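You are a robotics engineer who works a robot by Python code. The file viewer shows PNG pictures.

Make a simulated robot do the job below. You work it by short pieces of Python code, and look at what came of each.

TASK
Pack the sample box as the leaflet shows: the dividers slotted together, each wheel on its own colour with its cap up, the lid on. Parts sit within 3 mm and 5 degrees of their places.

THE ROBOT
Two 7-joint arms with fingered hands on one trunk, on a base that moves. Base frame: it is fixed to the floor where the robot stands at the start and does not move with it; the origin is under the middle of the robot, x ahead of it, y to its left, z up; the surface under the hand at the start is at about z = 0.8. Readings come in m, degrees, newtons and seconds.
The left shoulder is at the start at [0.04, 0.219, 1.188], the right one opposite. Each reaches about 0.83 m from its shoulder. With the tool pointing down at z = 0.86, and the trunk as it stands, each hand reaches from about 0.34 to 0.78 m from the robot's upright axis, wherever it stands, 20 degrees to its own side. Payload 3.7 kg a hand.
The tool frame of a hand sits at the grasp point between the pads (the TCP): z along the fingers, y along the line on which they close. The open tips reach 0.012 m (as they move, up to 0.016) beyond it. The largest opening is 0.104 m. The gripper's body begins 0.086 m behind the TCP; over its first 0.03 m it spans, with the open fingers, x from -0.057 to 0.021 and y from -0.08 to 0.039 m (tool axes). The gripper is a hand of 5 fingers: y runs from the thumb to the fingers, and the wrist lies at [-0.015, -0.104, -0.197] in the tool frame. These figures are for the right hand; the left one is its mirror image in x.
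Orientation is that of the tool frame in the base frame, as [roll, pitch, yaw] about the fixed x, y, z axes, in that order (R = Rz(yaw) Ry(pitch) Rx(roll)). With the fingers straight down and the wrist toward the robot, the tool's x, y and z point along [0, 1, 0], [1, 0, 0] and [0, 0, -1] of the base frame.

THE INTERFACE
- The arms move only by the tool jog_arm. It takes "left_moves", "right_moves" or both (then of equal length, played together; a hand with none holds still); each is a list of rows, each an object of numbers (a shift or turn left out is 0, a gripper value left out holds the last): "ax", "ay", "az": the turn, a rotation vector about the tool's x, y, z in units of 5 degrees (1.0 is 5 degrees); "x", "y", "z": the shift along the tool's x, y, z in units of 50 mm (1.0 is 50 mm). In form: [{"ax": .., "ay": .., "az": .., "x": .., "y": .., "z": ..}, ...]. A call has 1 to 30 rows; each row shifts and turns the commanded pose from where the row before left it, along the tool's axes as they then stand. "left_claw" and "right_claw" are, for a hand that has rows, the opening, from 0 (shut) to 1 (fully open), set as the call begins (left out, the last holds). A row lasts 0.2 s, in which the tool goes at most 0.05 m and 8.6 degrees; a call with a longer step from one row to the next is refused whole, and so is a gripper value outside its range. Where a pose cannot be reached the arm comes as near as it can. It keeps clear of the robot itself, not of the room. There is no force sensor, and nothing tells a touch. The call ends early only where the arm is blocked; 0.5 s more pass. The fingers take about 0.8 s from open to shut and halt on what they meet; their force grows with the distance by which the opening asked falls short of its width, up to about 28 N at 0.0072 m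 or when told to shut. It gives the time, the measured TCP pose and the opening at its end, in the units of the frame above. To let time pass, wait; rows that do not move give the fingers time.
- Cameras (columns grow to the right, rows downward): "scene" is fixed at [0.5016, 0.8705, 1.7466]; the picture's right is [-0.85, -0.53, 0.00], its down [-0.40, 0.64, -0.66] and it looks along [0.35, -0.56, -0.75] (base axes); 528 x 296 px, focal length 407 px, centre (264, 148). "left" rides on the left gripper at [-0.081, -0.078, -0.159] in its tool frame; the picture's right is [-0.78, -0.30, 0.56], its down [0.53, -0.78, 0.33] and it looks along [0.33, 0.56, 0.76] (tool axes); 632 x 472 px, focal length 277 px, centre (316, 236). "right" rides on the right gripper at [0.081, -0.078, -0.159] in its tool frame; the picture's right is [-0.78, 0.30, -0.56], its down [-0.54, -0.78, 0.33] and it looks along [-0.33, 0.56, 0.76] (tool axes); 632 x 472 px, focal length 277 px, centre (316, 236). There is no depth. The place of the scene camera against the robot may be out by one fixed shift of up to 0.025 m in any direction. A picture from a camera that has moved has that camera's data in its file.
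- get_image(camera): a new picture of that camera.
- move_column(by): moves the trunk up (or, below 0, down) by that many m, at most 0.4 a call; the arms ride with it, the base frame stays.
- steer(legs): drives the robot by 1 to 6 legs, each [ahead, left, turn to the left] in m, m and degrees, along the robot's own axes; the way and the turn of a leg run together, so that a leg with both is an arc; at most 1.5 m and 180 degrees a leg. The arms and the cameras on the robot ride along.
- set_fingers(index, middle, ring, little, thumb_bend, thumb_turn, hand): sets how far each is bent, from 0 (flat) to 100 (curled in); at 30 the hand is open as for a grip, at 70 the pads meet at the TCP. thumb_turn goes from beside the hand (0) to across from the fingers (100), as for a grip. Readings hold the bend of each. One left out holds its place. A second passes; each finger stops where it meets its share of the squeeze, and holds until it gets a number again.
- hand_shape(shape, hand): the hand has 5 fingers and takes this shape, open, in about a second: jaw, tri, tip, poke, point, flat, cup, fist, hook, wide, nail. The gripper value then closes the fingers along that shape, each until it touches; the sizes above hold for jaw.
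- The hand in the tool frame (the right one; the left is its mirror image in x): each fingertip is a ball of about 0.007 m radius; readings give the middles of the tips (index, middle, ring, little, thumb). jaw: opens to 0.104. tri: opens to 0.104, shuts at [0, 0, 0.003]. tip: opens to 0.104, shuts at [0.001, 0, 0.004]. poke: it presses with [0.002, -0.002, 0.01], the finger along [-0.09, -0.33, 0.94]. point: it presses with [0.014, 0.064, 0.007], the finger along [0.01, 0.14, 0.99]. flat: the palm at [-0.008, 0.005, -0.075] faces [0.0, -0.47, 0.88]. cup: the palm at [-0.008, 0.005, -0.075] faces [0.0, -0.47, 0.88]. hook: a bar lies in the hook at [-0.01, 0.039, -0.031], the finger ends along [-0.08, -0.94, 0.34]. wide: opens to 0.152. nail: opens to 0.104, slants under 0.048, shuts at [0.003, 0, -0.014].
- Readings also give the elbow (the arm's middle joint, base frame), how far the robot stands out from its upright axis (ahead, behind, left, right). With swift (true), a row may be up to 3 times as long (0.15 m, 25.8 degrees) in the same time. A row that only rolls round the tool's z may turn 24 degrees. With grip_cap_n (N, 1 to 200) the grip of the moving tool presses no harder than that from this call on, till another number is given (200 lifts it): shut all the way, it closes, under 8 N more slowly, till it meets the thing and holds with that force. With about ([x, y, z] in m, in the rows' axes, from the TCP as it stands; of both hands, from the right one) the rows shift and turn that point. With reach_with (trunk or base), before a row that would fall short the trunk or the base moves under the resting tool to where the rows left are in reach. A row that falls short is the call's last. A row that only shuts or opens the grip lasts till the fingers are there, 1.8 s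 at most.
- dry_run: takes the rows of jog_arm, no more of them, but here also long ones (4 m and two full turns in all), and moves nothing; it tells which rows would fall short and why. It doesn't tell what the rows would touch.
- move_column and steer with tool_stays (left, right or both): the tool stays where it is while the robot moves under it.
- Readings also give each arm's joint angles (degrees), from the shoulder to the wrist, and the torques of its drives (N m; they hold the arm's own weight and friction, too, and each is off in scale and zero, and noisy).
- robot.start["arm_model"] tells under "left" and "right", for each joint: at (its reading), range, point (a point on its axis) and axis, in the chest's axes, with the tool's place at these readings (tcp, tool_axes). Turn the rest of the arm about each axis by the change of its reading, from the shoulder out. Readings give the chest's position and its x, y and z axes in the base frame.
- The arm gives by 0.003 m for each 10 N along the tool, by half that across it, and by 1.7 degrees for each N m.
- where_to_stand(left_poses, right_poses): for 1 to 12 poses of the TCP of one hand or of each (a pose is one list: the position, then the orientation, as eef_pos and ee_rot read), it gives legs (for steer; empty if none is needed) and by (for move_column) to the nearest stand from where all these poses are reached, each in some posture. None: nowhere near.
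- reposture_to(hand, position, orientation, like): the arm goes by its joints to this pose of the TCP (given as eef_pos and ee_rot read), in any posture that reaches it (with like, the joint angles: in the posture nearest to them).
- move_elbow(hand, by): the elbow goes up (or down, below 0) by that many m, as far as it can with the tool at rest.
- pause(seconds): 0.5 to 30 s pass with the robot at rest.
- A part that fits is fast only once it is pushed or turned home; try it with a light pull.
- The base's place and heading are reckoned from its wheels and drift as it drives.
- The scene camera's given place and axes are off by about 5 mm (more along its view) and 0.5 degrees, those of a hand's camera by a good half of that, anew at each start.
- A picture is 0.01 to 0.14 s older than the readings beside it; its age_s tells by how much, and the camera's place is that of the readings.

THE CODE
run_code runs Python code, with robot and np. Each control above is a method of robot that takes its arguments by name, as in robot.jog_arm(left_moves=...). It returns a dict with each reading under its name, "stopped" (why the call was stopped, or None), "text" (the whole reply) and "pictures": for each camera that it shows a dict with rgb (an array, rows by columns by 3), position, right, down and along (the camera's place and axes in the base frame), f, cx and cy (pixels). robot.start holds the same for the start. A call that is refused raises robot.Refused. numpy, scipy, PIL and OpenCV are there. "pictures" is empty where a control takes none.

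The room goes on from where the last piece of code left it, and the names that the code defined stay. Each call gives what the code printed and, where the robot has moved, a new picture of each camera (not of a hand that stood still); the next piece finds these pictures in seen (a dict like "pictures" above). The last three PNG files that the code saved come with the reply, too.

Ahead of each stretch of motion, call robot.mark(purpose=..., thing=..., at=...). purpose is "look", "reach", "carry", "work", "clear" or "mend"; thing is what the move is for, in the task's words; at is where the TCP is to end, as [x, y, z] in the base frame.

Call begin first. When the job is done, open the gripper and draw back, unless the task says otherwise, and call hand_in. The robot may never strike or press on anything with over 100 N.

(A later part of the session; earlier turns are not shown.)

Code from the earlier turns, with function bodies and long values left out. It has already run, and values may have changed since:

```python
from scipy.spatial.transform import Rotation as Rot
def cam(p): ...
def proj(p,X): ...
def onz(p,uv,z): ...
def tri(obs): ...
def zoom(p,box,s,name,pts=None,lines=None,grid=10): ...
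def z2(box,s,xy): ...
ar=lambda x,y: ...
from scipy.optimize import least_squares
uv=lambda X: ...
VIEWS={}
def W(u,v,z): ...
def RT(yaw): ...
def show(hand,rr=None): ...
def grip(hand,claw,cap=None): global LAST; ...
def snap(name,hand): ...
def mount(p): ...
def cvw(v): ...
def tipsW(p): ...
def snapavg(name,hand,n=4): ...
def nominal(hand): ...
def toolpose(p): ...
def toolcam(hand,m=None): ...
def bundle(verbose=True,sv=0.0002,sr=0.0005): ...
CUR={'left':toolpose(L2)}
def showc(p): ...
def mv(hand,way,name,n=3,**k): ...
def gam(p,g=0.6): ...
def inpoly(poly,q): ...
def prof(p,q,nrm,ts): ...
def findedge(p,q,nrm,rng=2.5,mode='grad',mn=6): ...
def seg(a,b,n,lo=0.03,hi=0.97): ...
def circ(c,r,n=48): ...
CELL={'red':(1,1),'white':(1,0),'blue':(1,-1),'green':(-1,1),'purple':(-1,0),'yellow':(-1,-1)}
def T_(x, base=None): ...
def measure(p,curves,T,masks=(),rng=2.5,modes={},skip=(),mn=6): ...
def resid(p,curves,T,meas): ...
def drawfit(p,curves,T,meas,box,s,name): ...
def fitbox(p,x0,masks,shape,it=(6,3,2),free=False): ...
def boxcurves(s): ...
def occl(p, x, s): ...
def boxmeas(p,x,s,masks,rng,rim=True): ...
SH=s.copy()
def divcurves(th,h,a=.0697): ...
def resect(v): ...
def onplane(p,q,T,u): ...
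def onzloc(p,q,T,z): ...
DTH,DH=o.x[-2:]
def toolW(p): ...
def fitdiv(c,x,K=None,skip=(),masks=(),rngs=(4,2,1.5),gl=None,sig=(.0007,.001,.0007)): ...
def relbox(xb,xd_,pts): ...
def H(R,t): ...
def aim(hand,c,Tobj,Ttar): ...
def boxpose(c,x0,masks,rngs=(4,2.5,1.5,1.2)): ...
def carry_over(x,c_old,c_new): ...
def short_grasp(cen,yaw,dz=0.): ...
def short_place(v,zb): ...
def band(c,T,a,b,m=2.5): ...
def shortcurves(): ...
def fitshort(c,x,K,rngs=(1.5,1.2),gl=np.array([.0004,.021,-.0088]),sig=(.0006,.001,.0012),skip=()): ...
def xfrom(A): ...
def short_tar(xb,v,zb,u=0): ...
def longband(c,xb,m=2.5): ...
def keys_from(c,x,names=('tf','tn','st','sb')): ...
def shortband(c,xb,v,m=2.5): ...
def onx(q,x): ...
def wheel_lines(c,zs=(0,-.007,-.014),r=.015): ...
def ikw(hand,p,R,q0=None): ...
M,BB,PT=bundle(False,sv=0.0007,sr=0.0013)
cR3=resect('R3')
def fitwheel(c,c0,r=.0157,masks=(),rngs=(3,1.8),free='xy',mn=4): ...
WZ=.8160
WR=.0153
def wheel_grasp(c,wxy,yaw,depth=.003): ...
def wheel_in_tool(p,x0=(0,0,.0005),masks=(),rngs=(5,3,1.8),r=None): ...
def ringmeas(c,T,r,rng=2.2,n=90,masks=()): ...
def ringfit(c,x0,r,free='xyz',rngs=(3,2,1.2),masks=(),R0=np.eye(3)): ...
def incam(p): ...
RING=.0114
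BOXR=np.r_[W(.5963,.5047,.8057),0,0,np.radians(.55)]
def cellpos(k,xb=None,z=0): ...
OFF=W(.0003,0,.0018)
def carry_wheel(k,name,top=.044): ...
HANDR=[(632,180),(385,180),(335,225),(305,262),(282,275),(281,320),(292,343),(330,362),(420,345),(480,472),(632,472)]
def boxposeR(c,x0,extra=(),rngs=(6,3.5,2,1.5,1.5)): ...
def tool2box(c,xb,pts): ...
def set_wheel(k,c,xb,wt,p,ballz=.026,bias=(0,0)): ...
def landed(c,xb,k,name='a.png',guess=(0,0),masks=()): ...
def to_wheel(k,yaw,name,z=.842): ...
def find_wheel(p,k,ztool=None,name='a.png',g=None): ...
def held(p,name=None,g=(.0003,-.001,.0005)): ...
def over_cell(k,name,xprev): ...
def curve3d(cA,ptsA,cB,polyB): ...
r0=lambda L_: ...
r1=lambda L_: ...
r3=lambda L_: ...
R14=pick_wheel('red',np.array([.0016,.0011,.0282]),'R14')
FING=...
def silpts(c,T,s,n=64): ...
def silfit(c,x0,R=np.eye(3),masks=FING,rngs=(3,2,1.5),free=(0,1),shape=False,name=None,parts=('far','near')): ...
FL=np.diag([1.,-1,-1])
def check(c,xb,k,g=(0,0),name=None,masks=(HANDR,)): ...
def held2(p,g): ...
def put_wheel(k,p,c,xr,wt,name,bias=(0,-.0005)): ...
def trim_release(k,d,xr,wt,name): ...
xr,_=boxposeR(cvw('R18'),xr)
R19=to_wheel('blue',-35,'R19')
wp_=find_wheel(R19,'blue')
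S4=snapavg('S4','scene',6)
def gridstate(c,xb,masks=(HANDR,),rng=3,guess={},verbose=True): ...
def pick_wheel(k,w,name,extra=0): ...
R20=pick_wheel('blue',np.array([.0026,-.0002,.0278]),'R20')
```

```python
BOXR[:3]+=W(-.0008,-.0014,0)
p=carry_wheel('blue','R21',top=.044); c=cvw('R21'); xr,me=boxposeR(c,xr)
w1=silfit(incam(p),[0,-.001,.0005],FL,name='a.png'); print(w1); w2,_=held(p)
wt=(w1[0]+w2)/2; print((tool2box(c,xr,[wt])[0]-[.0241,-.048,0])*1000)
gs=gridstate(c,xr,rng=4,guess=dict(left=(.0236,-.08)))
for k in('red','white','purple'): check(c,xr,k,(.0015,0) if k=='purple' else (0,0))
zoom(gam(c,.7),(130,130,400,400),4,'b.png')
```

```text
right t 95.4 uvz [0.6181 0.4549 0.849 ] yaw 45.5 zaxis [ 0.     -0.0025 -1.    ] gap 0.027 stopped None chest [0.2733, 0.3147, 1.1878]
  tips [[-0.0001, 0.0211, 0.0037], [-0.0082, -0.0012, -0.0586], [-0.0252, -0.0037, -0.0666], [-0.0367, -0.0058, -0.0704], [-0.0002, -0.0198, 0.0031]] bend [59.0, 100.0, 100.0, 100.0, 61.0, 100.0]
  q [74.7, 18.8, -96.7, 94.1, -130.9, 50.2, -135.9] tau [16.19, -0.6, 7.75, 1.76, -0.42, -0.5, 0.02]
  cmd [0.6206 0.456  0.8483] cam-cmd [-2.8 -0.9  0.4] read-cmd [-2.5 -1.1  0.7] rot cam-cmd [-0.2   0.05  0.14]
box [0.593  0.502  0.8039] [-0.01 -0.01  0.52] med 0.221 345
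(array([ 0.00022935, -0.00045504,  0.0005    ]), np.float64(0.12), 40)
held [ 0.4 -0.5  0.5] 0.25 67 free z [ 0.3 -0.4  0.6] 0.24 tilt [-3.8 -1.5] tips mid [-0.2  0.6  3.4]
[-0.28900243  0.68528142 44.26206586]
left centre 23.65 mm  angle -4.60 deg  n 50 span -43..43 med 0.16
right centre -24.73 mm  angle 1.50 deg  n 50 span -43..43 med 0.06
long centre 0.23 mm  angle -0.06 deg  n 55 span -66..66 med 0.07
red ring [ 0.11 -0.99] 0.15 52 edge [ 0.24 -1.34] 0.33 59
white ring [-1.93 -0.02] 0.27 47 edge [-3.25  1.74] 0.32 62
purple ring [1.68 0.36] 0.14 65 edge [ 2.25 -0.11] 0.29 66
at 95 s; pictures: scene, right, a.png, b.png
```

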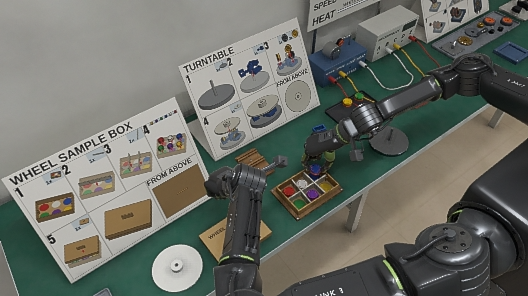

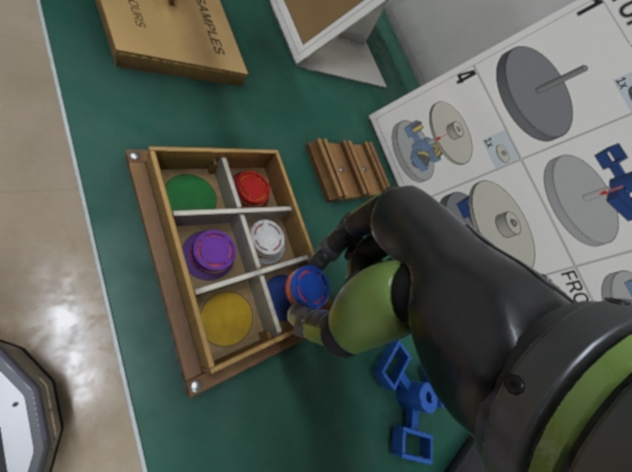

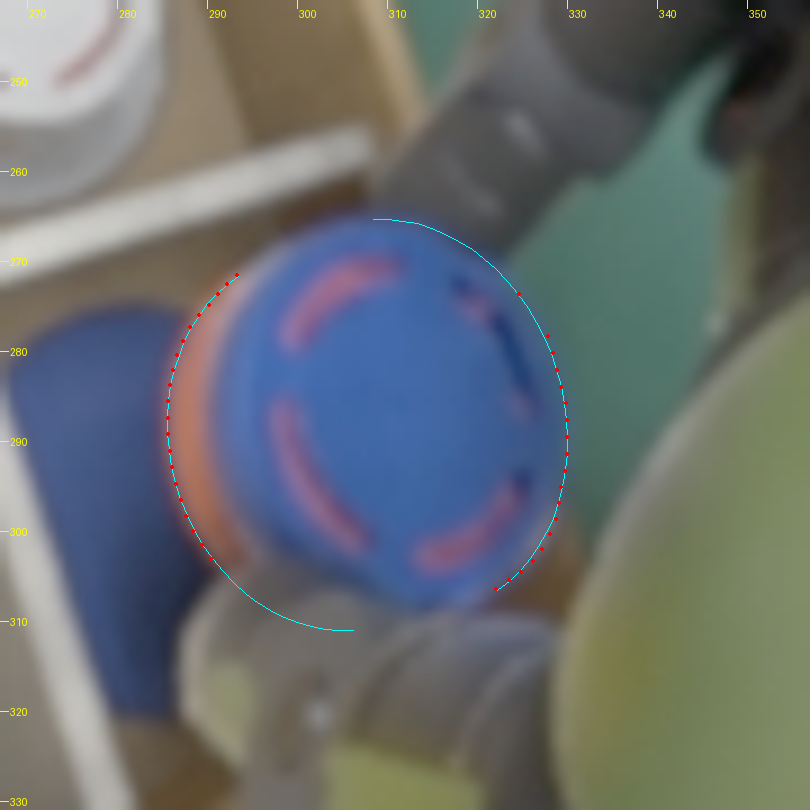

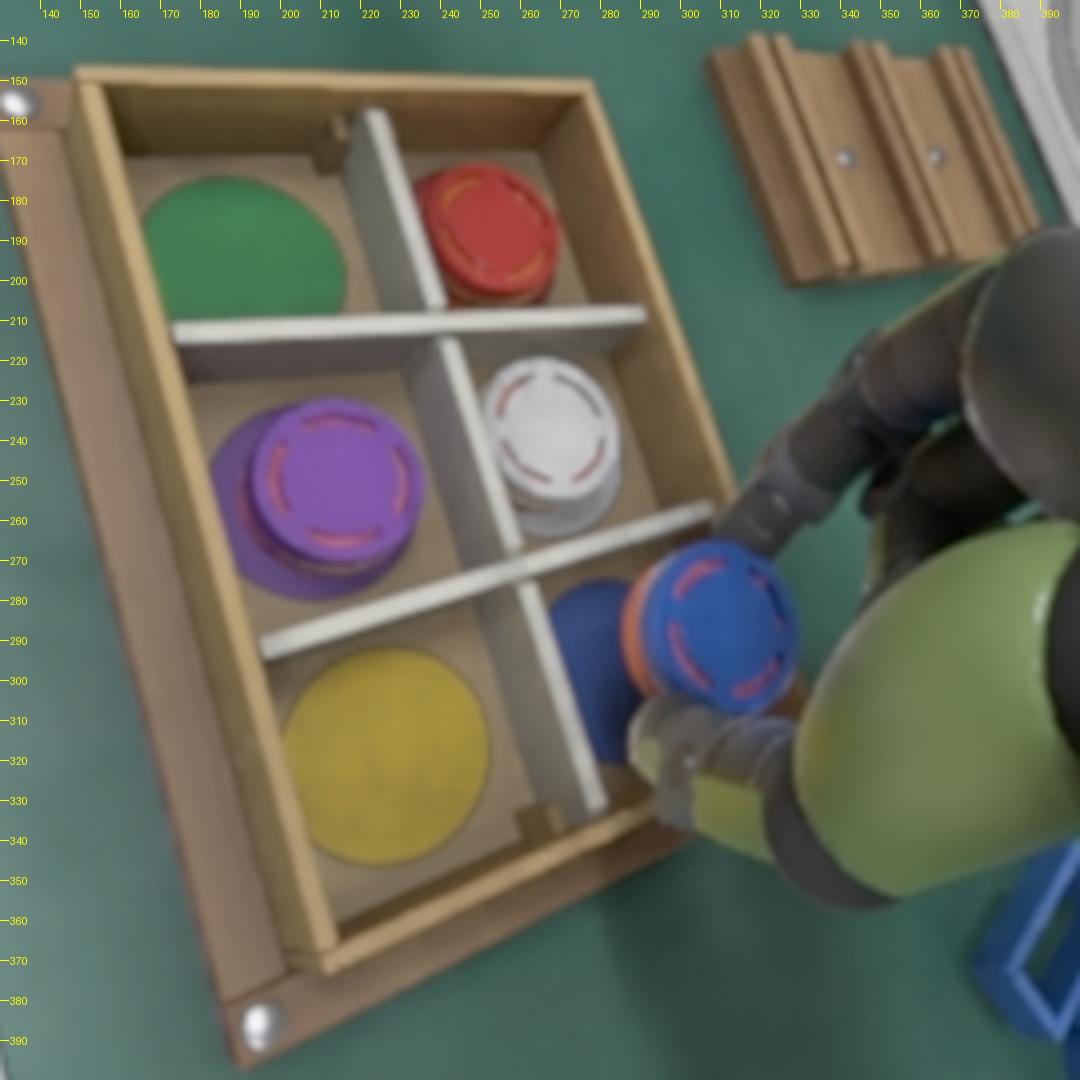

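```python
def put_wheel(k,p,c,xr,wt,name,bias=(0,0),ballz=.030):
    set_wheel(k,c,xr,wt,p,ballz=ballz,bias=bias)
    p2=snapavg(name+'a','right',3); c2=cvw(name+'a'); xb,_=boxposeR(c2,xr); held2(p2,wt); i,j=CELL[k]
    off=(tool2box(c2,xb,[wt])[0]-[i*.0241,j*.048,0]); print('before release',np.round(off*1000,2))
    if np.hypot(*off[:2])>.0012: print('NOT RELEASED'); return xb
    robot.mark(purpose='clear',thing=k+' wheel',at=(CUR['right'][0]+[0,0,.035]).tolist())
    grip('right',0.325)
    snapavg(name,'right',5); c3=cvw(name); xb,_=boxposeR(c3,xb); check(c3,xb,k,name='a.png',masks=[FING[1]]); gridstate(c3,xb,rng=4,guess=dict(left=(.0236,-.08))); return xb
xr=put_wheel('blue',p,c,xr,wt,'R22')
```

```text
step [  0.3  -0.7 -11.3]
right t 96.4 uvz [0.6183 0.4535 0.8382] yaw 45.4 zaxis [ 0.     -0.0025 -1.    ] gap 0.027 stopped None chest [0.2733, 0.3147, 1.1878]
  tips [[-0.0001, 0.0211, 0.0037], [-0.0082, -0.0012, -0.0586], [-0.0252, -0.0037, -0.0666], [-0.0367, -0.0058, -0.0704], [-0.0002, -0.0198, 0.0031]] bend [59.0, 100.0, 100.0, 100.0, 61.0, 100.0]
  q [73.5, 18.7, -97.2, 93.1, -131.9, 49.2, -135.9] tau [16.42, -1.54, 7.61, 1.83, -0.45, -0.44, 0.01]
box [0.5944 0.5018 0.8038] [ 0.   -0.02  0.6 ] med 0.225 339
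outline [ 0.22 -0.35  0.5 ] 0.18 42
before release [ 0.33 -0.6  33.19]
right t 97.3 uvz [0.6183 0.4537 0.8385] yaw 45.4 zaxis [ 0.     -0.0025 -1.    ] gap 0.032 stopped None chest [0.2733, 0.3147, 1.1878]
  tips [[-0.0004, 0.0234, 0.0045], [-0.0082, -0.0012, -0.0586], [-0.0252, -0.0037, -0.0666], [-0.0367, -0.0058, -0.0704], [0.0001, -0.0227, 0.0025]] bend [57.0, 100.0, 100.0, 100.0, 59.0, 100.0]
  q [73.6, 18.7, -97.2, 93.1, -131.9, 49.2, -135.9] tau [16.47, -1.08, 7.63, 1.41, -0.35, -0.39, -0.02]
box [0.5948 0.501  0.8041] [-0.   -0.01  0.49] med 0.208 335
blue ring [-0.86  0.4 ] 0.13 45 edge [-0.56  0.47] 0.16 45
left centre 23.70 mm  angle -4.57 deg  n 50 span -43..43 med 0.15
right centre -24.73 mm  angle 1.44 deg  n 49 span -43..41 med 0.07
long centre 0.21 mm  angle -0.04 deg  n 52 span -57..66 med 0.08
at 97 s; pictures: scene, right, a.png
```

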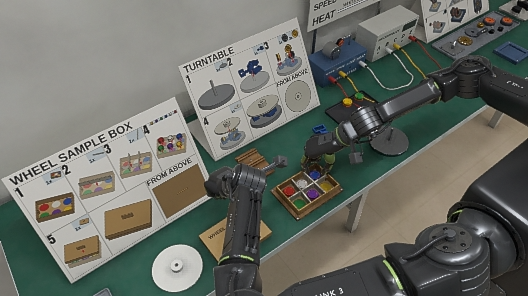

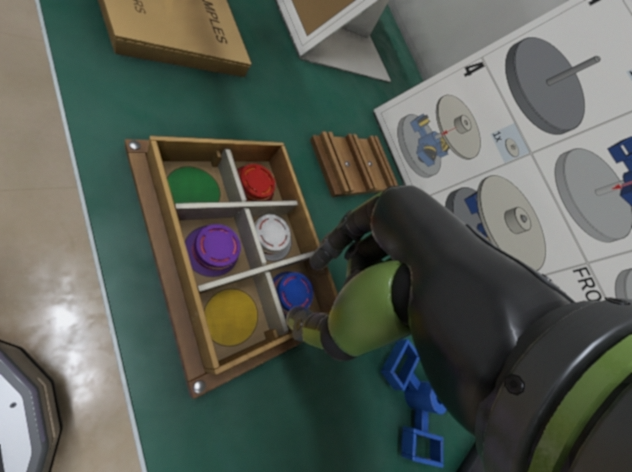

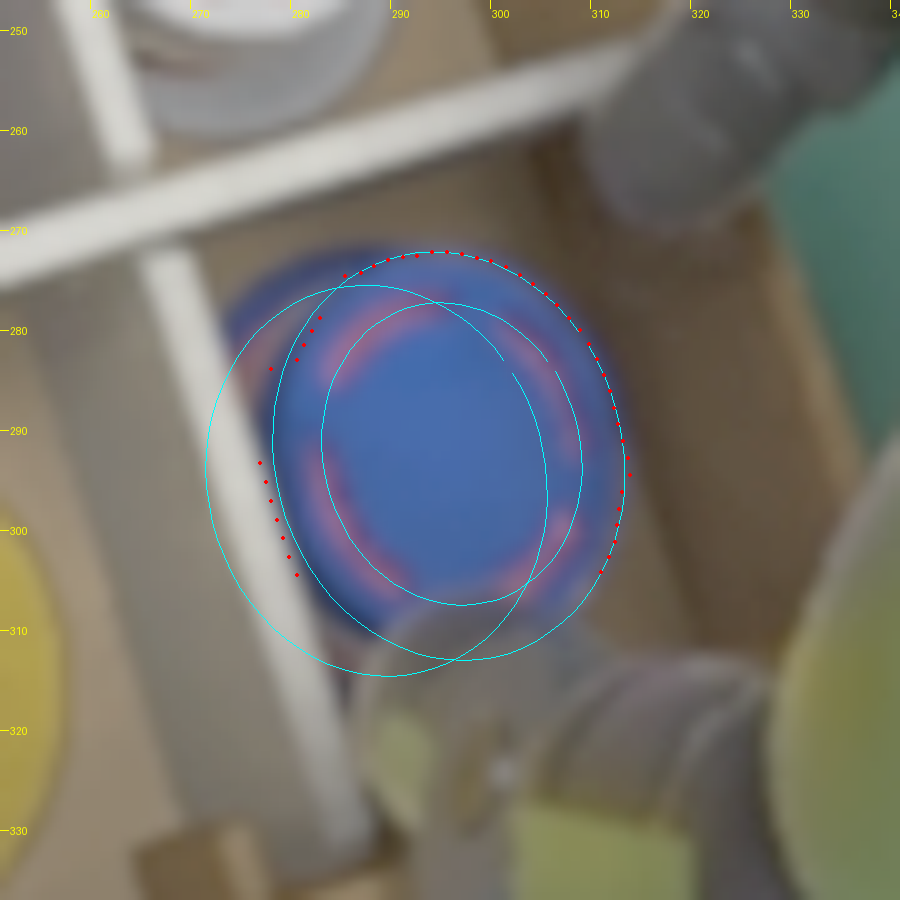

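```python
R19=VIEWS['R19']; R20=VIEWS['R20']
zoom(gam(R20,.55),(185,160,345,290),7,'a.png',grid=5)
zoom(gam(R19,.55),(175,170,335,300),7,'b.png',grid=5)
zoom(gam(R14,.55),(255,175,375,275),8,'c.png',grid=5)
```

```text
at 97 s; pictures: a.png, b.png, c.png
```

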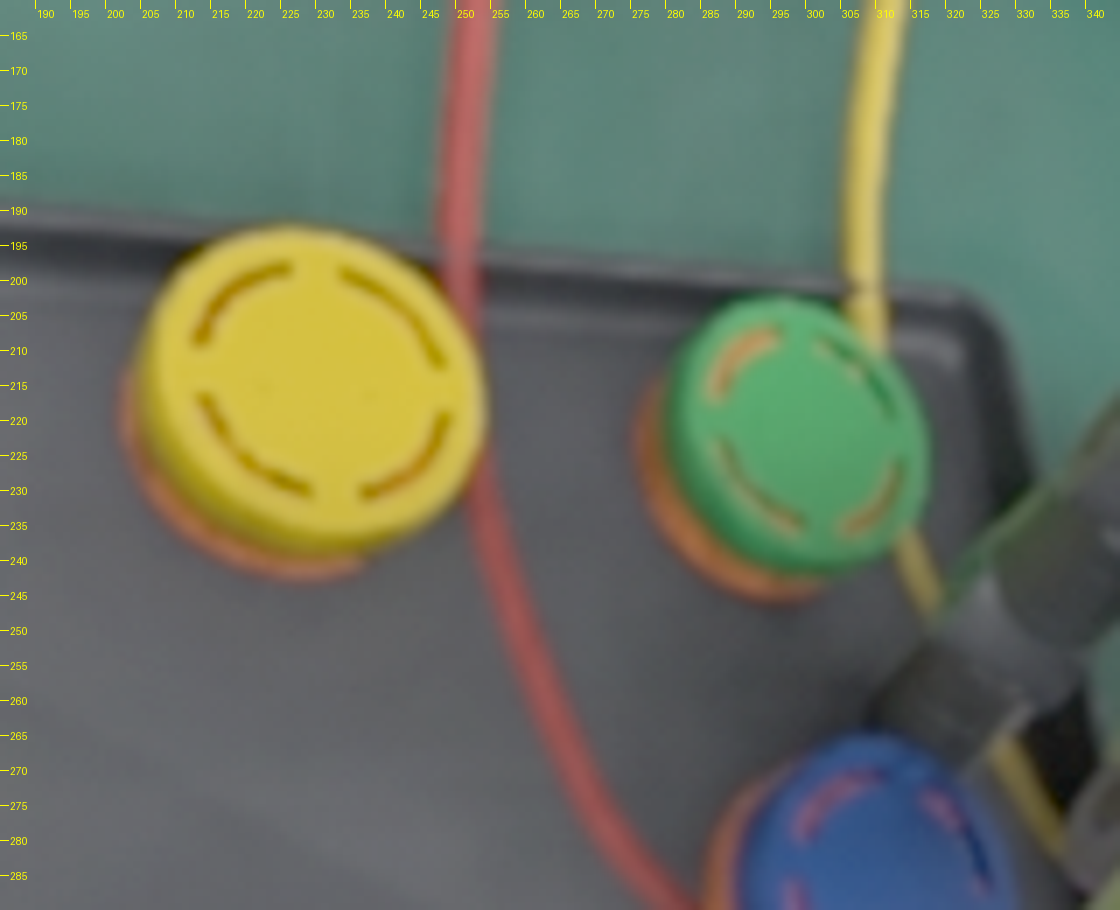

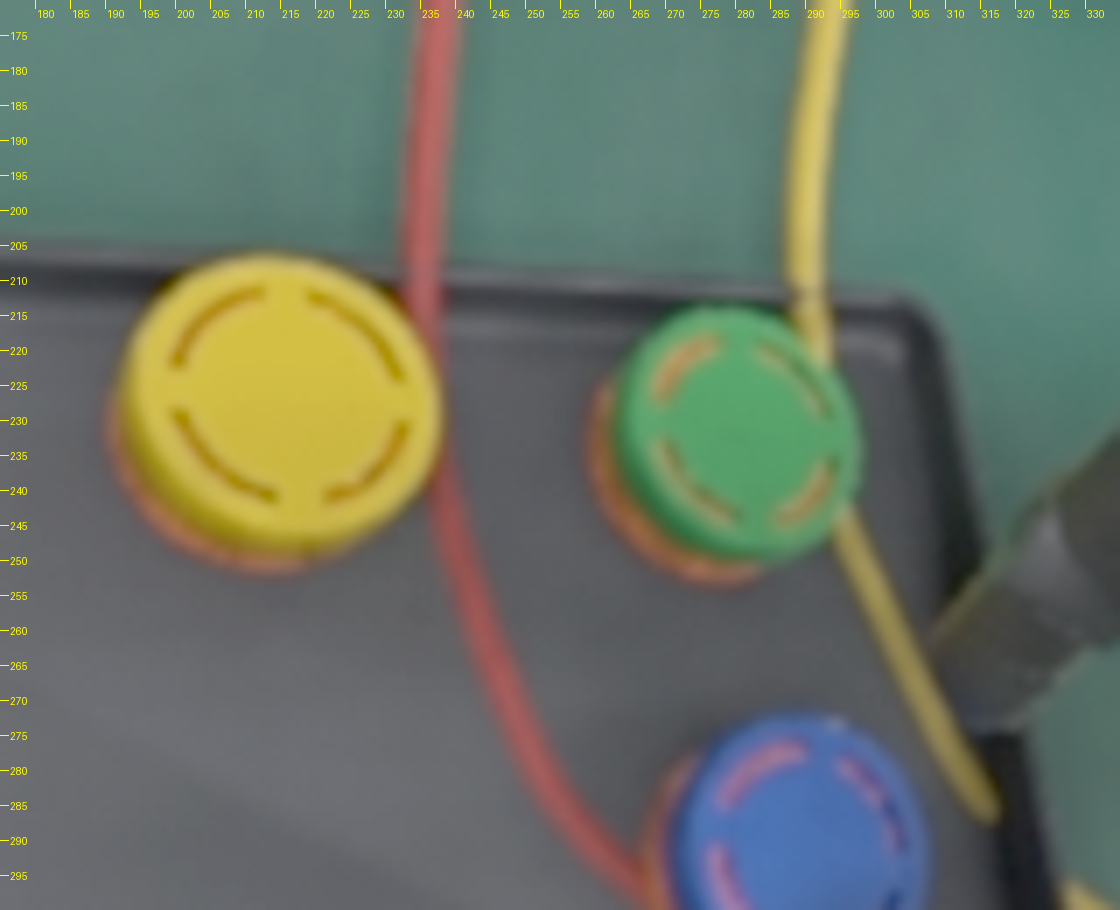

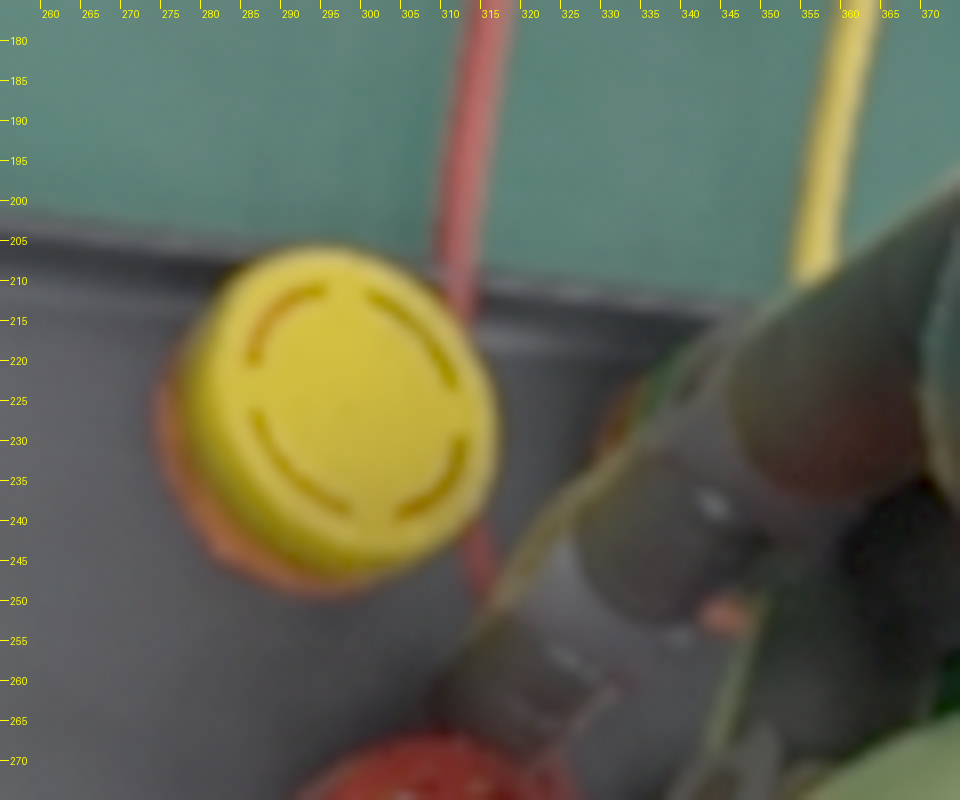

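```python
c11r=resect('L11')
X,e=tri([(c11r,z2((190,105),12,(818,822))),(cR3,z2((170,190),5,(288,840)))]); print('rim top near-left',uv(X),e)
X2,e=tri([(c11r,z2((190,105),12,(695,100))),(cvw('R0'),z2((170,160),8,(615,922)))]); print('rim top near-right',uv(X2),e)
# R19/R20 cameras tied to the wheels
def cmdcam(p,off=OFF):
    t,R=p['cmd'][0]+off,p['cmd'][1]; c,Rc,*_=cam(toolcam('right')); q=dict(p); Rw=Rc@R.T; q.update(position=t+R@c,right=Rw[0],down=Rw[1],along=Rw[2]); return q
k19=cmdcam(R19)
WP={}
for k in('yellow','green'):
    x,me,e=ringfit(k19,np.r_[PT['w_'+k][:2],WZ],RING,'xy',rngs=(4,2.5,1.2)); WP[k]=x[:3]; print(k,uv(x[:3]),e)
for z in(.804,.8095,.811):
    print(z,[uv(onz(k19,z2((175,170),7,q),z))[:2].tolist() for q in[(520,266),(520,282),(520,308),(520,325)]])
for nm,L_ in(('red',[(423,280),(436,470),(460,570),(500,690),(560,800)]),('yel',[(805,290),(818,350),(845,520),(900,650),(985,810)])):
    print(nm,[uv(onz(k19,z2((175,170),7,q),z)).tolist() for q,z in zip(L_,(.81,.806,.8045,.804,.804))])
print('right rim',[uv(onz(k19,z2((175,170),7,q),.8095)).tolist() for q in[(925,370),(955,480)]])
```

```text
rim top near-left [0.6907 0.2468 0.8099] [array([-0.37,  0.99]), array([1.4 , 1.43])]
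rim top near-right [0.6914 0.0748 0.8091] [array([ 0.37, -0.15]), array([ 0.29, -0.3 ])]
yellow [0.7964 0.1614 0.816 ] 0.06617944839826621
green [0.7925 0.1095 0.816 ] 0.4174672812106237
0.804 [[0.8179, 0.1292], [0.8158, 0.1295], [0.8124, 0.13], [0.8102, 0.1303]]
0.8095 [[0.8153, 0.1317], [0.8133, 0.132], [0.81, 0.1325], [0.8079, 0.1328]]
0.811 [[0.8146, 0.1324], [0.8126, 0.1327], [0.8093, 0.1332], [0.8072, 0.1335]]
red [[0.8127, 0.1438, 0.81], [0.7915, 0.1436, 0.806], [0.7803, 0.1417, 0.8045], [0.7666, 0.1388, 0.804], [0.7538, 0.1337, 0.804]]
yel [[0.814, 0.0938, 0.81], [0.8075, 0.0909, 0.806], [0.7849, 0.0906, 0.8045], [0.7677, 0.0858, 0.804], [0.7464, 0.0777, 0.804]]
right rim [[0.8037, 0.0773, 0.8095], [0.7884, 0.076, 0.8095]]
at 97 s; pictures: none, as the robot has not moved
```

```python
def RTt(yaw,tilt): return RT(yaw)@Rot.from_rotvec([np.radians(-tilt),0,0]).as_matrix()
print(uv(RTt(0,4)[:,1]))
def to_wheel2(k,Rg,name,z=.842):
    w=WP[k]; pg=np.r_[w[:2],0]+W(.0003,0,z)
    robot.mark(purpose='reach',thing=k+' wheel',at=[float(w[0]),float(w[1]),.818])
    p0=CUR['right'][0]; up=np.r_[p0[:2],.870]; over=np.r_[pg[:2]+(p0[:2]-pg[:2])/np.linalg.norm(p0[:2]-pg[:2])*.008,.870]
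    return mv('right',[(up,None,.02),(over,Rg),(pg,Rg,.02)],name,n=6,blend=.025,wmax=8)
Ry=RTt(0,4); assert Ry[2,1]>0
R23=to_wheel2('yellow',Ry,'R23')
def find2(p,k,name='a.png'):
    c=cmdcam(p); x0=np.r_[WP[k][:2],WZ]
    s_=silfit(c,x0,np.eye(3),masks=[FING[1],FING[0]],rngs=(5,3,2,1.5))
    x,me,e=ringfit(c,s_[0],RING,'xy',rngs=(2,1.2)); xz,_,e2=ringfit(c,x[:3],RING,'xyz',rngs=(1.2,))
    print(k,'outline',uv(s_[0]),s_[1:],'ring',uv(x[:3]),round(e,2),'free z',uv(xz[:3]),round(e2,2))
    q=proj(c,x[:3]).astype(int); drawfit(gam(c,.7),dict(w=circ([0,0,0],RING,90),e=circ([0,0,0],WR,90)),(np.eye(3),x[:3]),me,(q[0]-70,q[1]-70,q[0]+70,q[1]+70),7,name); return x[:3]
wy=find2(R23,'yellow')
```

```text
[ 0.9976 -0.      0.0698]
right t 100.5 uvz [0.7958 0.1639 0.843 ] yaw 0.09 zaxis [ 0.068   0.0019 -0.9977] gap 0.034 stopped None chest [0.2729, 0.3137, 1.1888]
  tips [[-0.0001, 0.0241, 0.0033], [-0.0095, -0.004, -0.0466], [-0.0247, -0.0068, -0.0557], [-0.0354, -0.0081, -0.0617], [-0.0002, -0.024, 0.0025]] bend [57.0, 93.0, 95.0, 96.0, 57.0, 100.0]
  q [73.2, 37.7, -90.9, 71.6, -132.2, 44.9, -126.7] tau [17.6, 0.33, 7.07, 0.5, -0.51, -0.5, -0.02]
  cmd [0.7967 0.1614 0.842 ] cam-cmd [-0.2  1.4  1.3] read-cmd [-0.8  2.4  1. ] rot cam-cmd [0.1  0.08 0.06]
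yellow outline [0.7962 0.158  0.816 ] (np.float64(0.06), 46) ring [0.7961 0.158  0.816 ] 0.1 free z [0.7967 0.1575 0.8148] 0.1
at 100 s; pictures: scene, right, a.png
```

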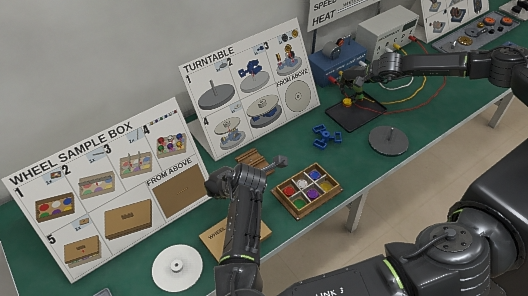

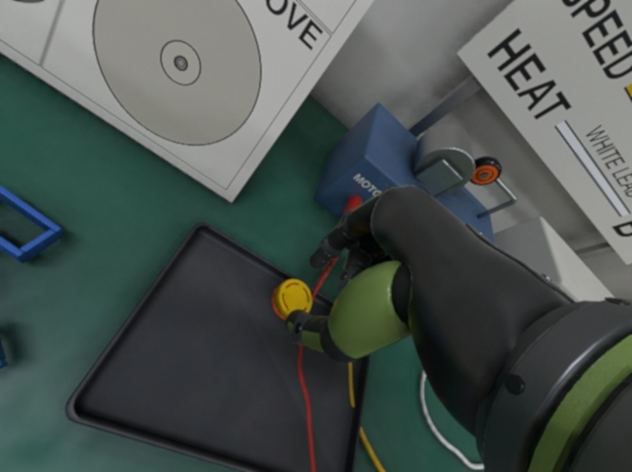

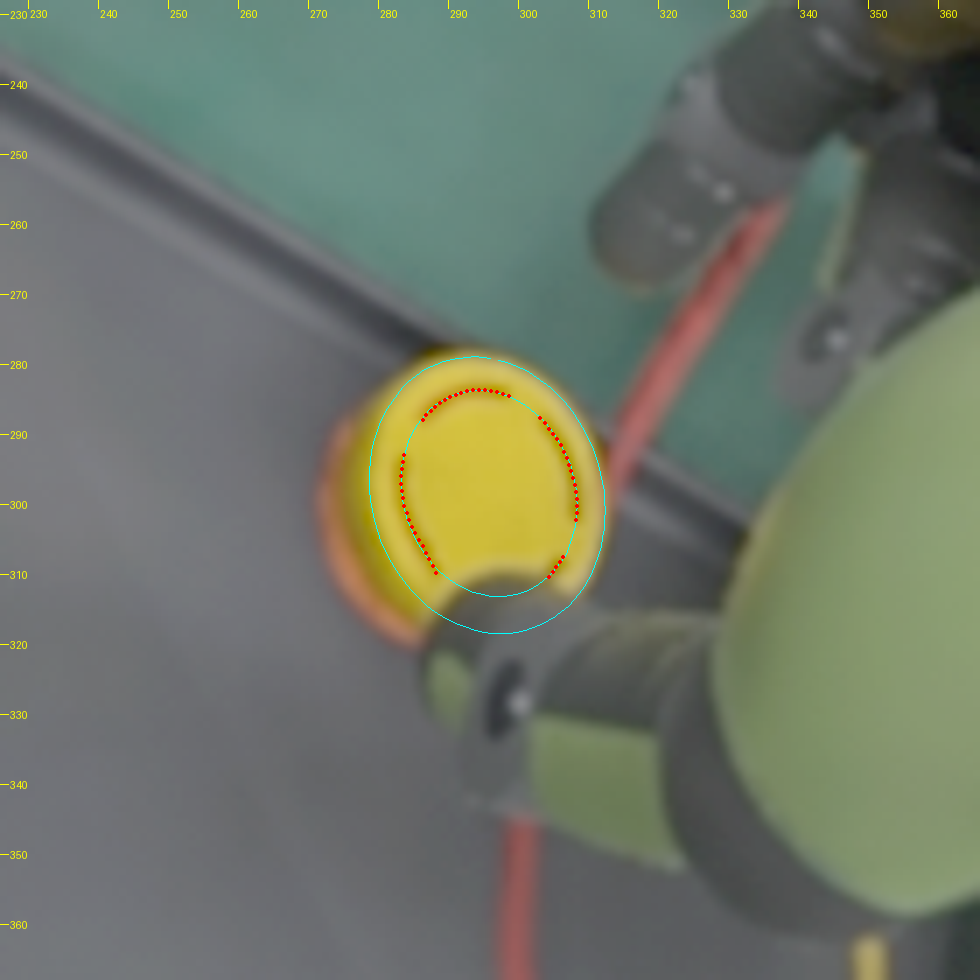

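```python
def pick2(k,w,name,depth=.0017):
    R=CUR['right'][1]; pg=np.r_[w[:2],WZ-depth]-R@[.0002,-.0006,.0035]-OFF; p0=CUR['right'][0]
    mv('right',[(np.r_[pg[:2],p0[2]-.008],None,.008),(pg,None)],None,claw=.37,vmax=.011,blend=.004)
    grip('right',0.0,cap=5)
    p=snapavg(name,'right',4); p['cmd']=CUR['right']; return p
R24=pick2('yellow',wy,'R24')
def held3(p,name='a.png'):
    c=incam(p); Rl=CUR['right'][1].T; g=Rl@[0,0,.0017]+[.0002,-.0006,.0035]
    s_=silfit(c,g,Rl@RT(0)@FL,rngs=(3,2,1.5)); a,me,e=ringfit(c,s_[0],RING,'xy',rngs=(2,1.2),R0=Rl@RT(0)); t,_,e3=ringfit(c,a[:3],RING,'xyzt',rngs=(1.2,1.2),R0=Rl@RT(0))
    print('outline',np.round(s_[0]*1000,1),s_[1:],'ring',np.round(a[:3]*1000,1),round(e,2),'free',np.round(t[:3]*1000,1),np.round(np.degrees(t[4:]),1),round(e3,2))
    drawfit(gam(c,.7),dict(w=circ([0,0,0],RING,90),e=circ([0,0,0],WR,90)),(Rl@RT(0),a[:3]),me,(265,240,355,335),9,name); return (a[:3]+s_[0])/2
held3(R24)
```

```text
right t 101.7 uvz [0.796  0.1585 0.8185] yaw 0.09 zaxis [ 0.068   0.0019 -0.9977] gap 0.0386 stopped None chest [0.273, 0.3137, 1.1888]
  tips [[0.0006, 0.0255, 0.0044], [-0.0095, -0.004, -0.0466], [-0.0247, -0.0068, -0.0557], [-0.0354, -0.0081, -0.0617], [0.0009, -0.0275, 0.0029]] bend [55.0, 93.0, 95.0, 96.0, 56.0, 100.0]
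  q [70.7, 36.7, -91.3, 68.5, -133.7, 41.8, -126.3] tau [17.35, 1.11, 6.59, 0.92, -0.25, -0.26, -0.02]
right t 102.6 uvz [0.7959 0.1585 0.8184] yaw 0.09 zaxis [ 0.068   0.0019 -0.9977] gap 0.0297 stopped None chest [0.2728, 0.3138, 1.1888]
  tips [[0.0004, 0.0228, 0.0044], [-0.0083, -0.0042, -0.0477], [-0.0247, -0.0068, -0.0557], [-0.0354, -0.0081, -0.0617], [0.0, -0.0212, 0.0025]] bend [57.0, 94.0, 96.0, 97.0, 60.0, 100.0]
  q [70.7, 36.7, -91.3, 68.6, -133.8, 41.8, -126.3] tau [17.16, 1.08, 6.76, 0.53, -0.34, -0.33, -0.03]
outline [ 0.7 -0.3  1.8] (np.float64(0.12), 40) ring [ 0.7 -0.4  1.8] 0.12 free [ 0.3 -0.   2.6] [-0.7  0.6] 0.09
at 103 s; pictures: scene, right, a.png
```

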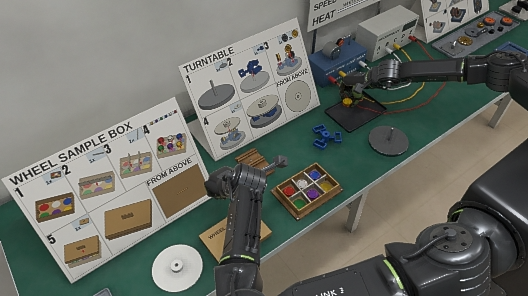

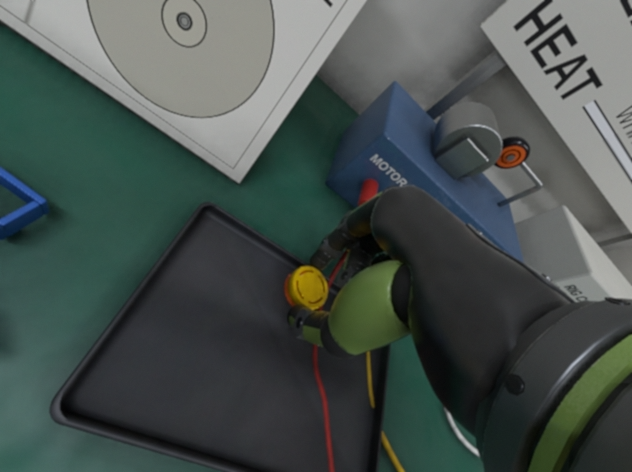

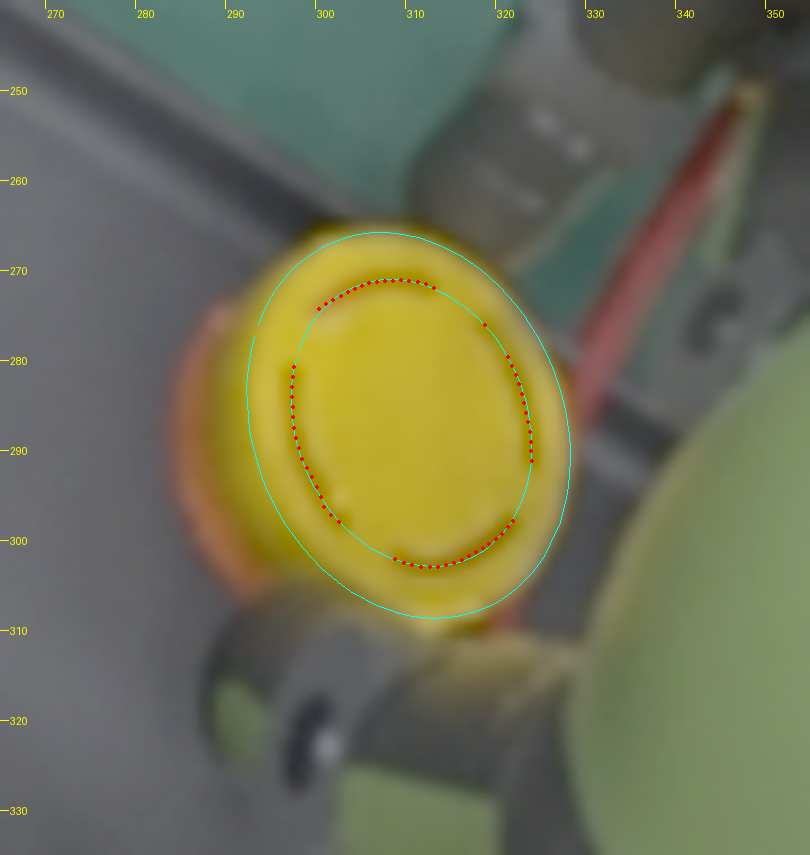

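```python
Rx=snapavg('Rx','right',5); print(R24['tips'][[0,4]],R24['gap'],Rx['tips'][[0,4]],Rx['gap']); del VIEWS['Rx']
rr=robot.get_image(camera='right'); print(rr['time'],rr['right_joint torques'],rr['right_bend'])
zoom(gam(Rx,.45),(290,235,345,290),16,'a.png',grid=5,pts=list(proj(toolcam('right'),Rx['tips'][[0,4]])))
zoom(gam(R20,.45),(290,235,345,290),16,'b.png',grid=5,pts=list(proj(toolcam('right'),R20['tips'][[0,4]])))
```

```text
[[ 0.0004  0.0228  0.0044]
 [ 0.     -0.0212  0.0025]] 0.0297 [[ 0.0004  0.0228  0.0044]
 [ 0.     -0.0212  0.0025]] 0.0297
Traceback (most recent call last):
  File "code81", line 3, in <module>
    rr=robot.get_image(camera='right'); print(rr['time'],rr['right_joint torques'],rr['right_bend'])
                                              ~~^^^^^^^^
KeyError: 'time'
at 103 s; pictures: none, as the robot has not moved
```

```python
zoom(gam(Rx,.45),(290,235,345,290),16,'a.png',grid=5,pts=list(proj(toolcam('right'),Rx['tips'][[0,4]])))
zoom(gam(R20,.45),(290,235,345,290),16,'b.png',grid=5,pts=list(proj(toolcam('right'),R20['tips'][[0,4]])))
```

```text
at 103 s; pictures: a.png, b.png
```

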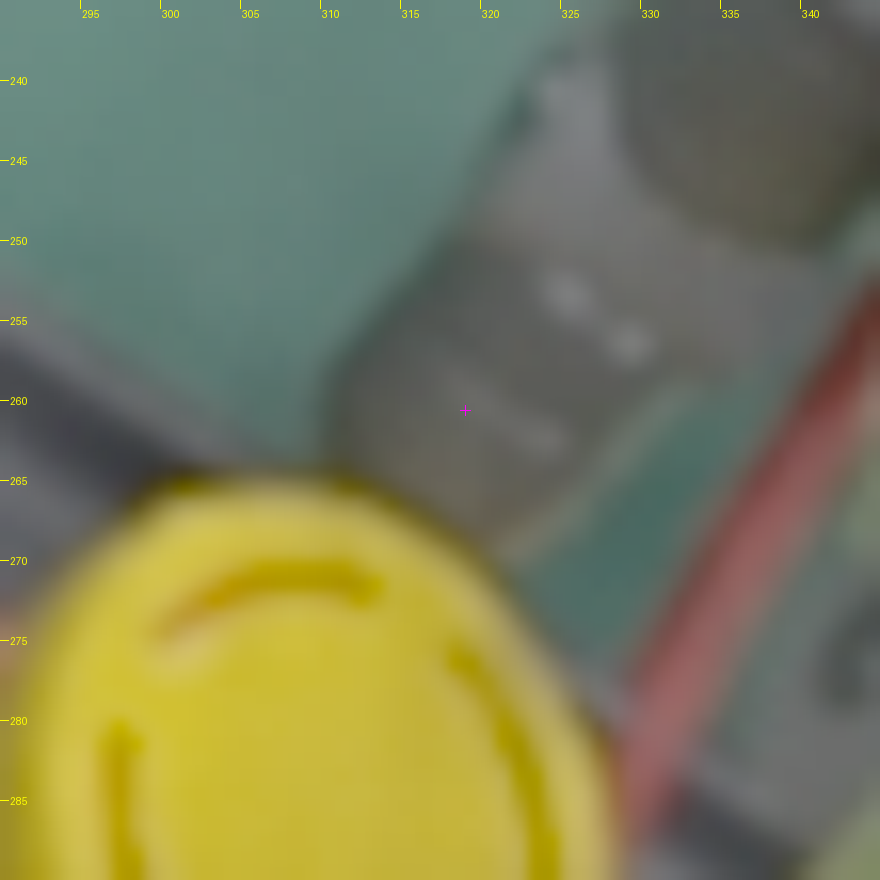

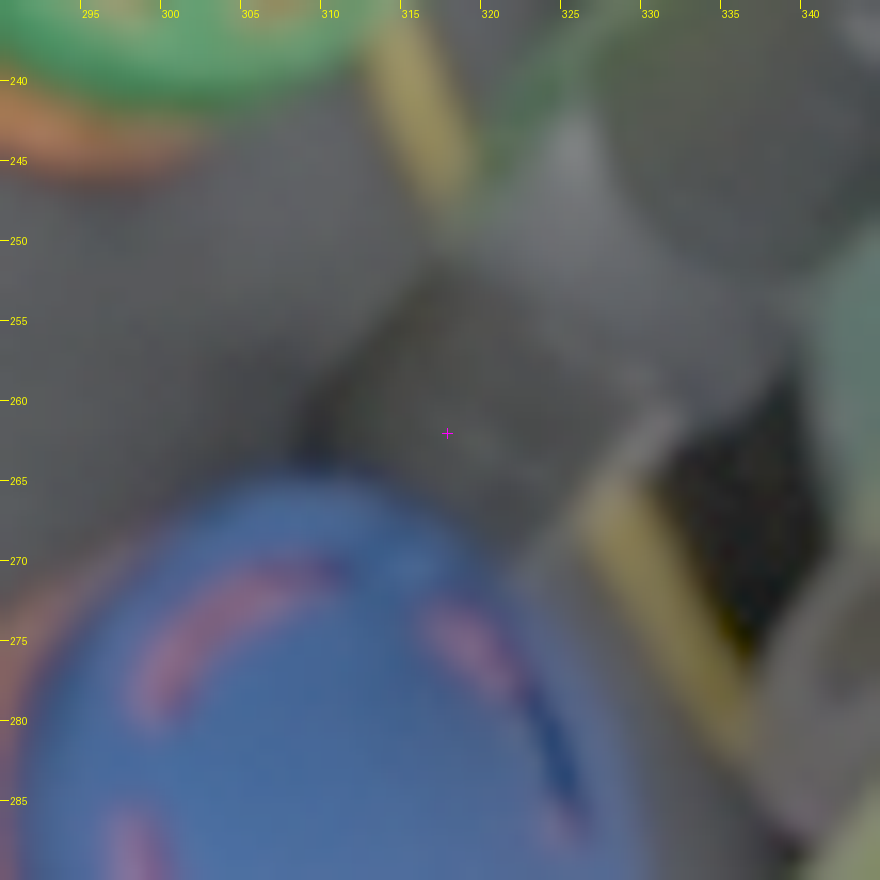

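```python
robot.mark(purpose='carry',thing='yellow wheel',at=cellpos('yellow',z=.033).tolist())
R25=mv('right',[(CUR['right'][0]+[0,0,.014],None)],'R25',vmax=.007,claw=0.0,cap=6,n=4)
held3(R25)
```

```text
right t 103.8 uvz [0.7958 0.1574 0.8308] yaw 0.09 zaxis [ 0.068   0.0019 -0.9977] gap 0.0298 stopped None chest [0.2729, 0.3138, 1.1888]
  tips [[-0.0003, 0.0198, 0.0031], [-0.0078, -0.003, -0.0578], [-0.025, -0.0059, -0.0653], [-0.0369, -0.0065, -0.0697], [0.0, -0.0199, 0.0024]] bend [60.0, 100.0, 100.0, 100.0, 59.0, 100.0]
  q [71.9, 37.7, -91.1, 70.1, -132.7, 43.1, -126.9] tau [18.37, 1.09, 7.2, 0.59, -0.31, -0.52, -0.07]
  cmd [0.7961 0.1578 0.83  ] cam-cmd [-0.6 -1.7  0.5] read-cmd [-0.4 -0.4  0.8] rot cam-cmd [0.11 0.03 0.08]
outline [ 1.  -0.2  1.8] (np.float64(0.13), 41) ring [0.8 0.2 1.8] 0.17 free [0.5 0.4 2.5] [2.2 0.7] 0.05
at 104 s; pictures: scene, right, a.png
```

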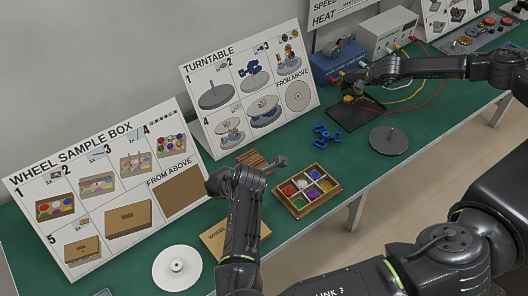

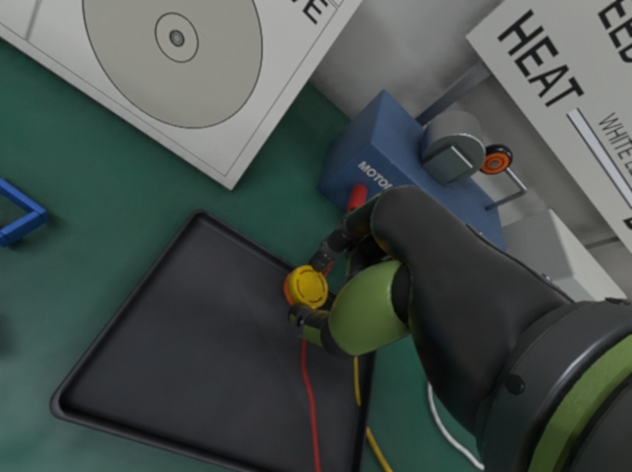

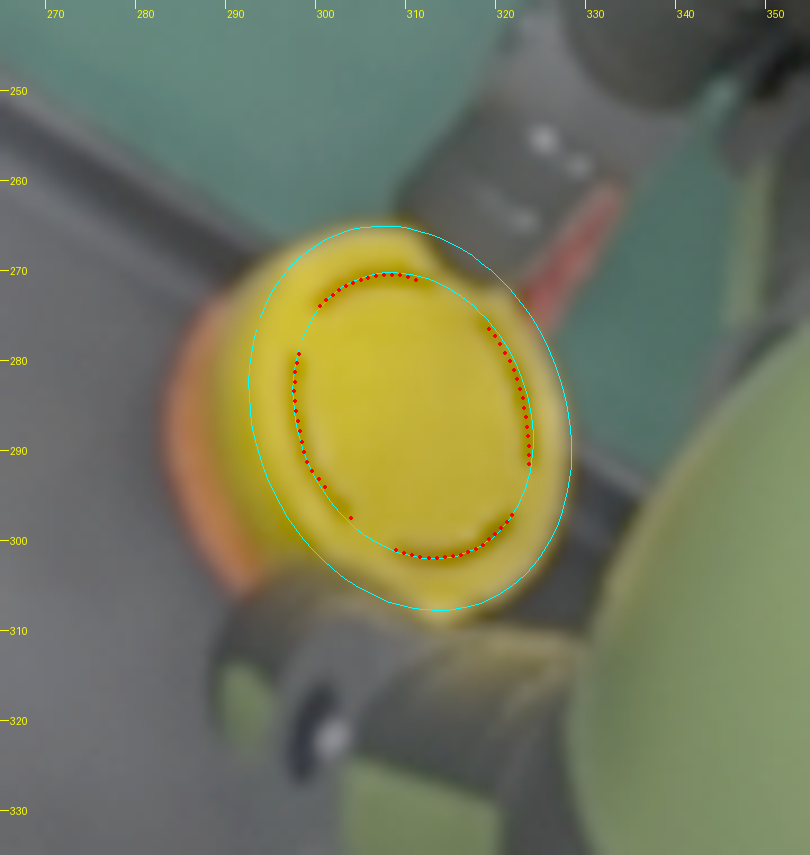

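```python
def carry2(k,name,wt,tilt=4,top=.042):
    Rp=RTt(45.3,tilt); pp=cellpos(k,z=top)-Rp@wt-OFF
    p0=CUR['right'][0]; up=np.r_[p0[:2],.866]; over=np.r_[pp[:2]+(p0[:2]-pp[:2])/np.linalg.norm(p0[:2]-pp[:2])*.008,.866]
    return mv('right',[(up,None,.02),(over,Rp),(pp,Rp,.015)],name,n=6,blend=.025,wmax=8)
p=carry2('yellow','R26',np.array([.0007,.0002,.0022])); c=cvw('R26'); xr,me=boxposeR(c,xr)
wt=held3(p); print((tool2box(c,xr,[wt])[0]-[-.0241,-.048,0])*1000)
drawfit(c,boxcurves(SH),T_(xr),me,(170,130,400,380),4,'b.png')
```

```text
right t 106.8 uvz [0.5705 0.4548 0.8485] yaw 45.49 zaxis [ 0.0477  0.051  -0.9976] gap 0.026 stopped None chest [0.2722, 0.3136, 1.1886]
  tips [[-0.0003, 0.0212, 0.0044], [-0.0081, -0.0016, -0.0592], [-0.0254, -0.0039, -0.0664], [-0.0369, -0.0065, -0.0697], [0.0012, -0.019, 0.0037]] bend [59.0, 100.0, 100.0, 100.0, 61.0, 100.0]
  q [70.2, 23.2, -96.2, 107.0, -144.4, 53.9, -125.4] tau [14.74, -1.22, 7.73, 1.92, -0.53, -0.39, 0.04]
  cmd [0.5718 0.4543 0.8481] cam-cmd [-1.9 -1.2  1.2] read-cmd [-1.3  0.5  0.4] rot cam-cmd [0.22 0.12 0.2 ]
box [0.5964 0.5028 0.8064] [-0.   -0.01  6.22] med 0.558 130
outline [ 1.4 -0.2  1.8] (np.float64(0.23), 41) ring [0.9 0.5 1.8] 0.13 free [0.7 0.7 2.7] [3.  0.6] 0.04
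[-8.11979241  2.55015632 41.11349136]
at 107 s; pictures: scene, right, a.png, b.png
```

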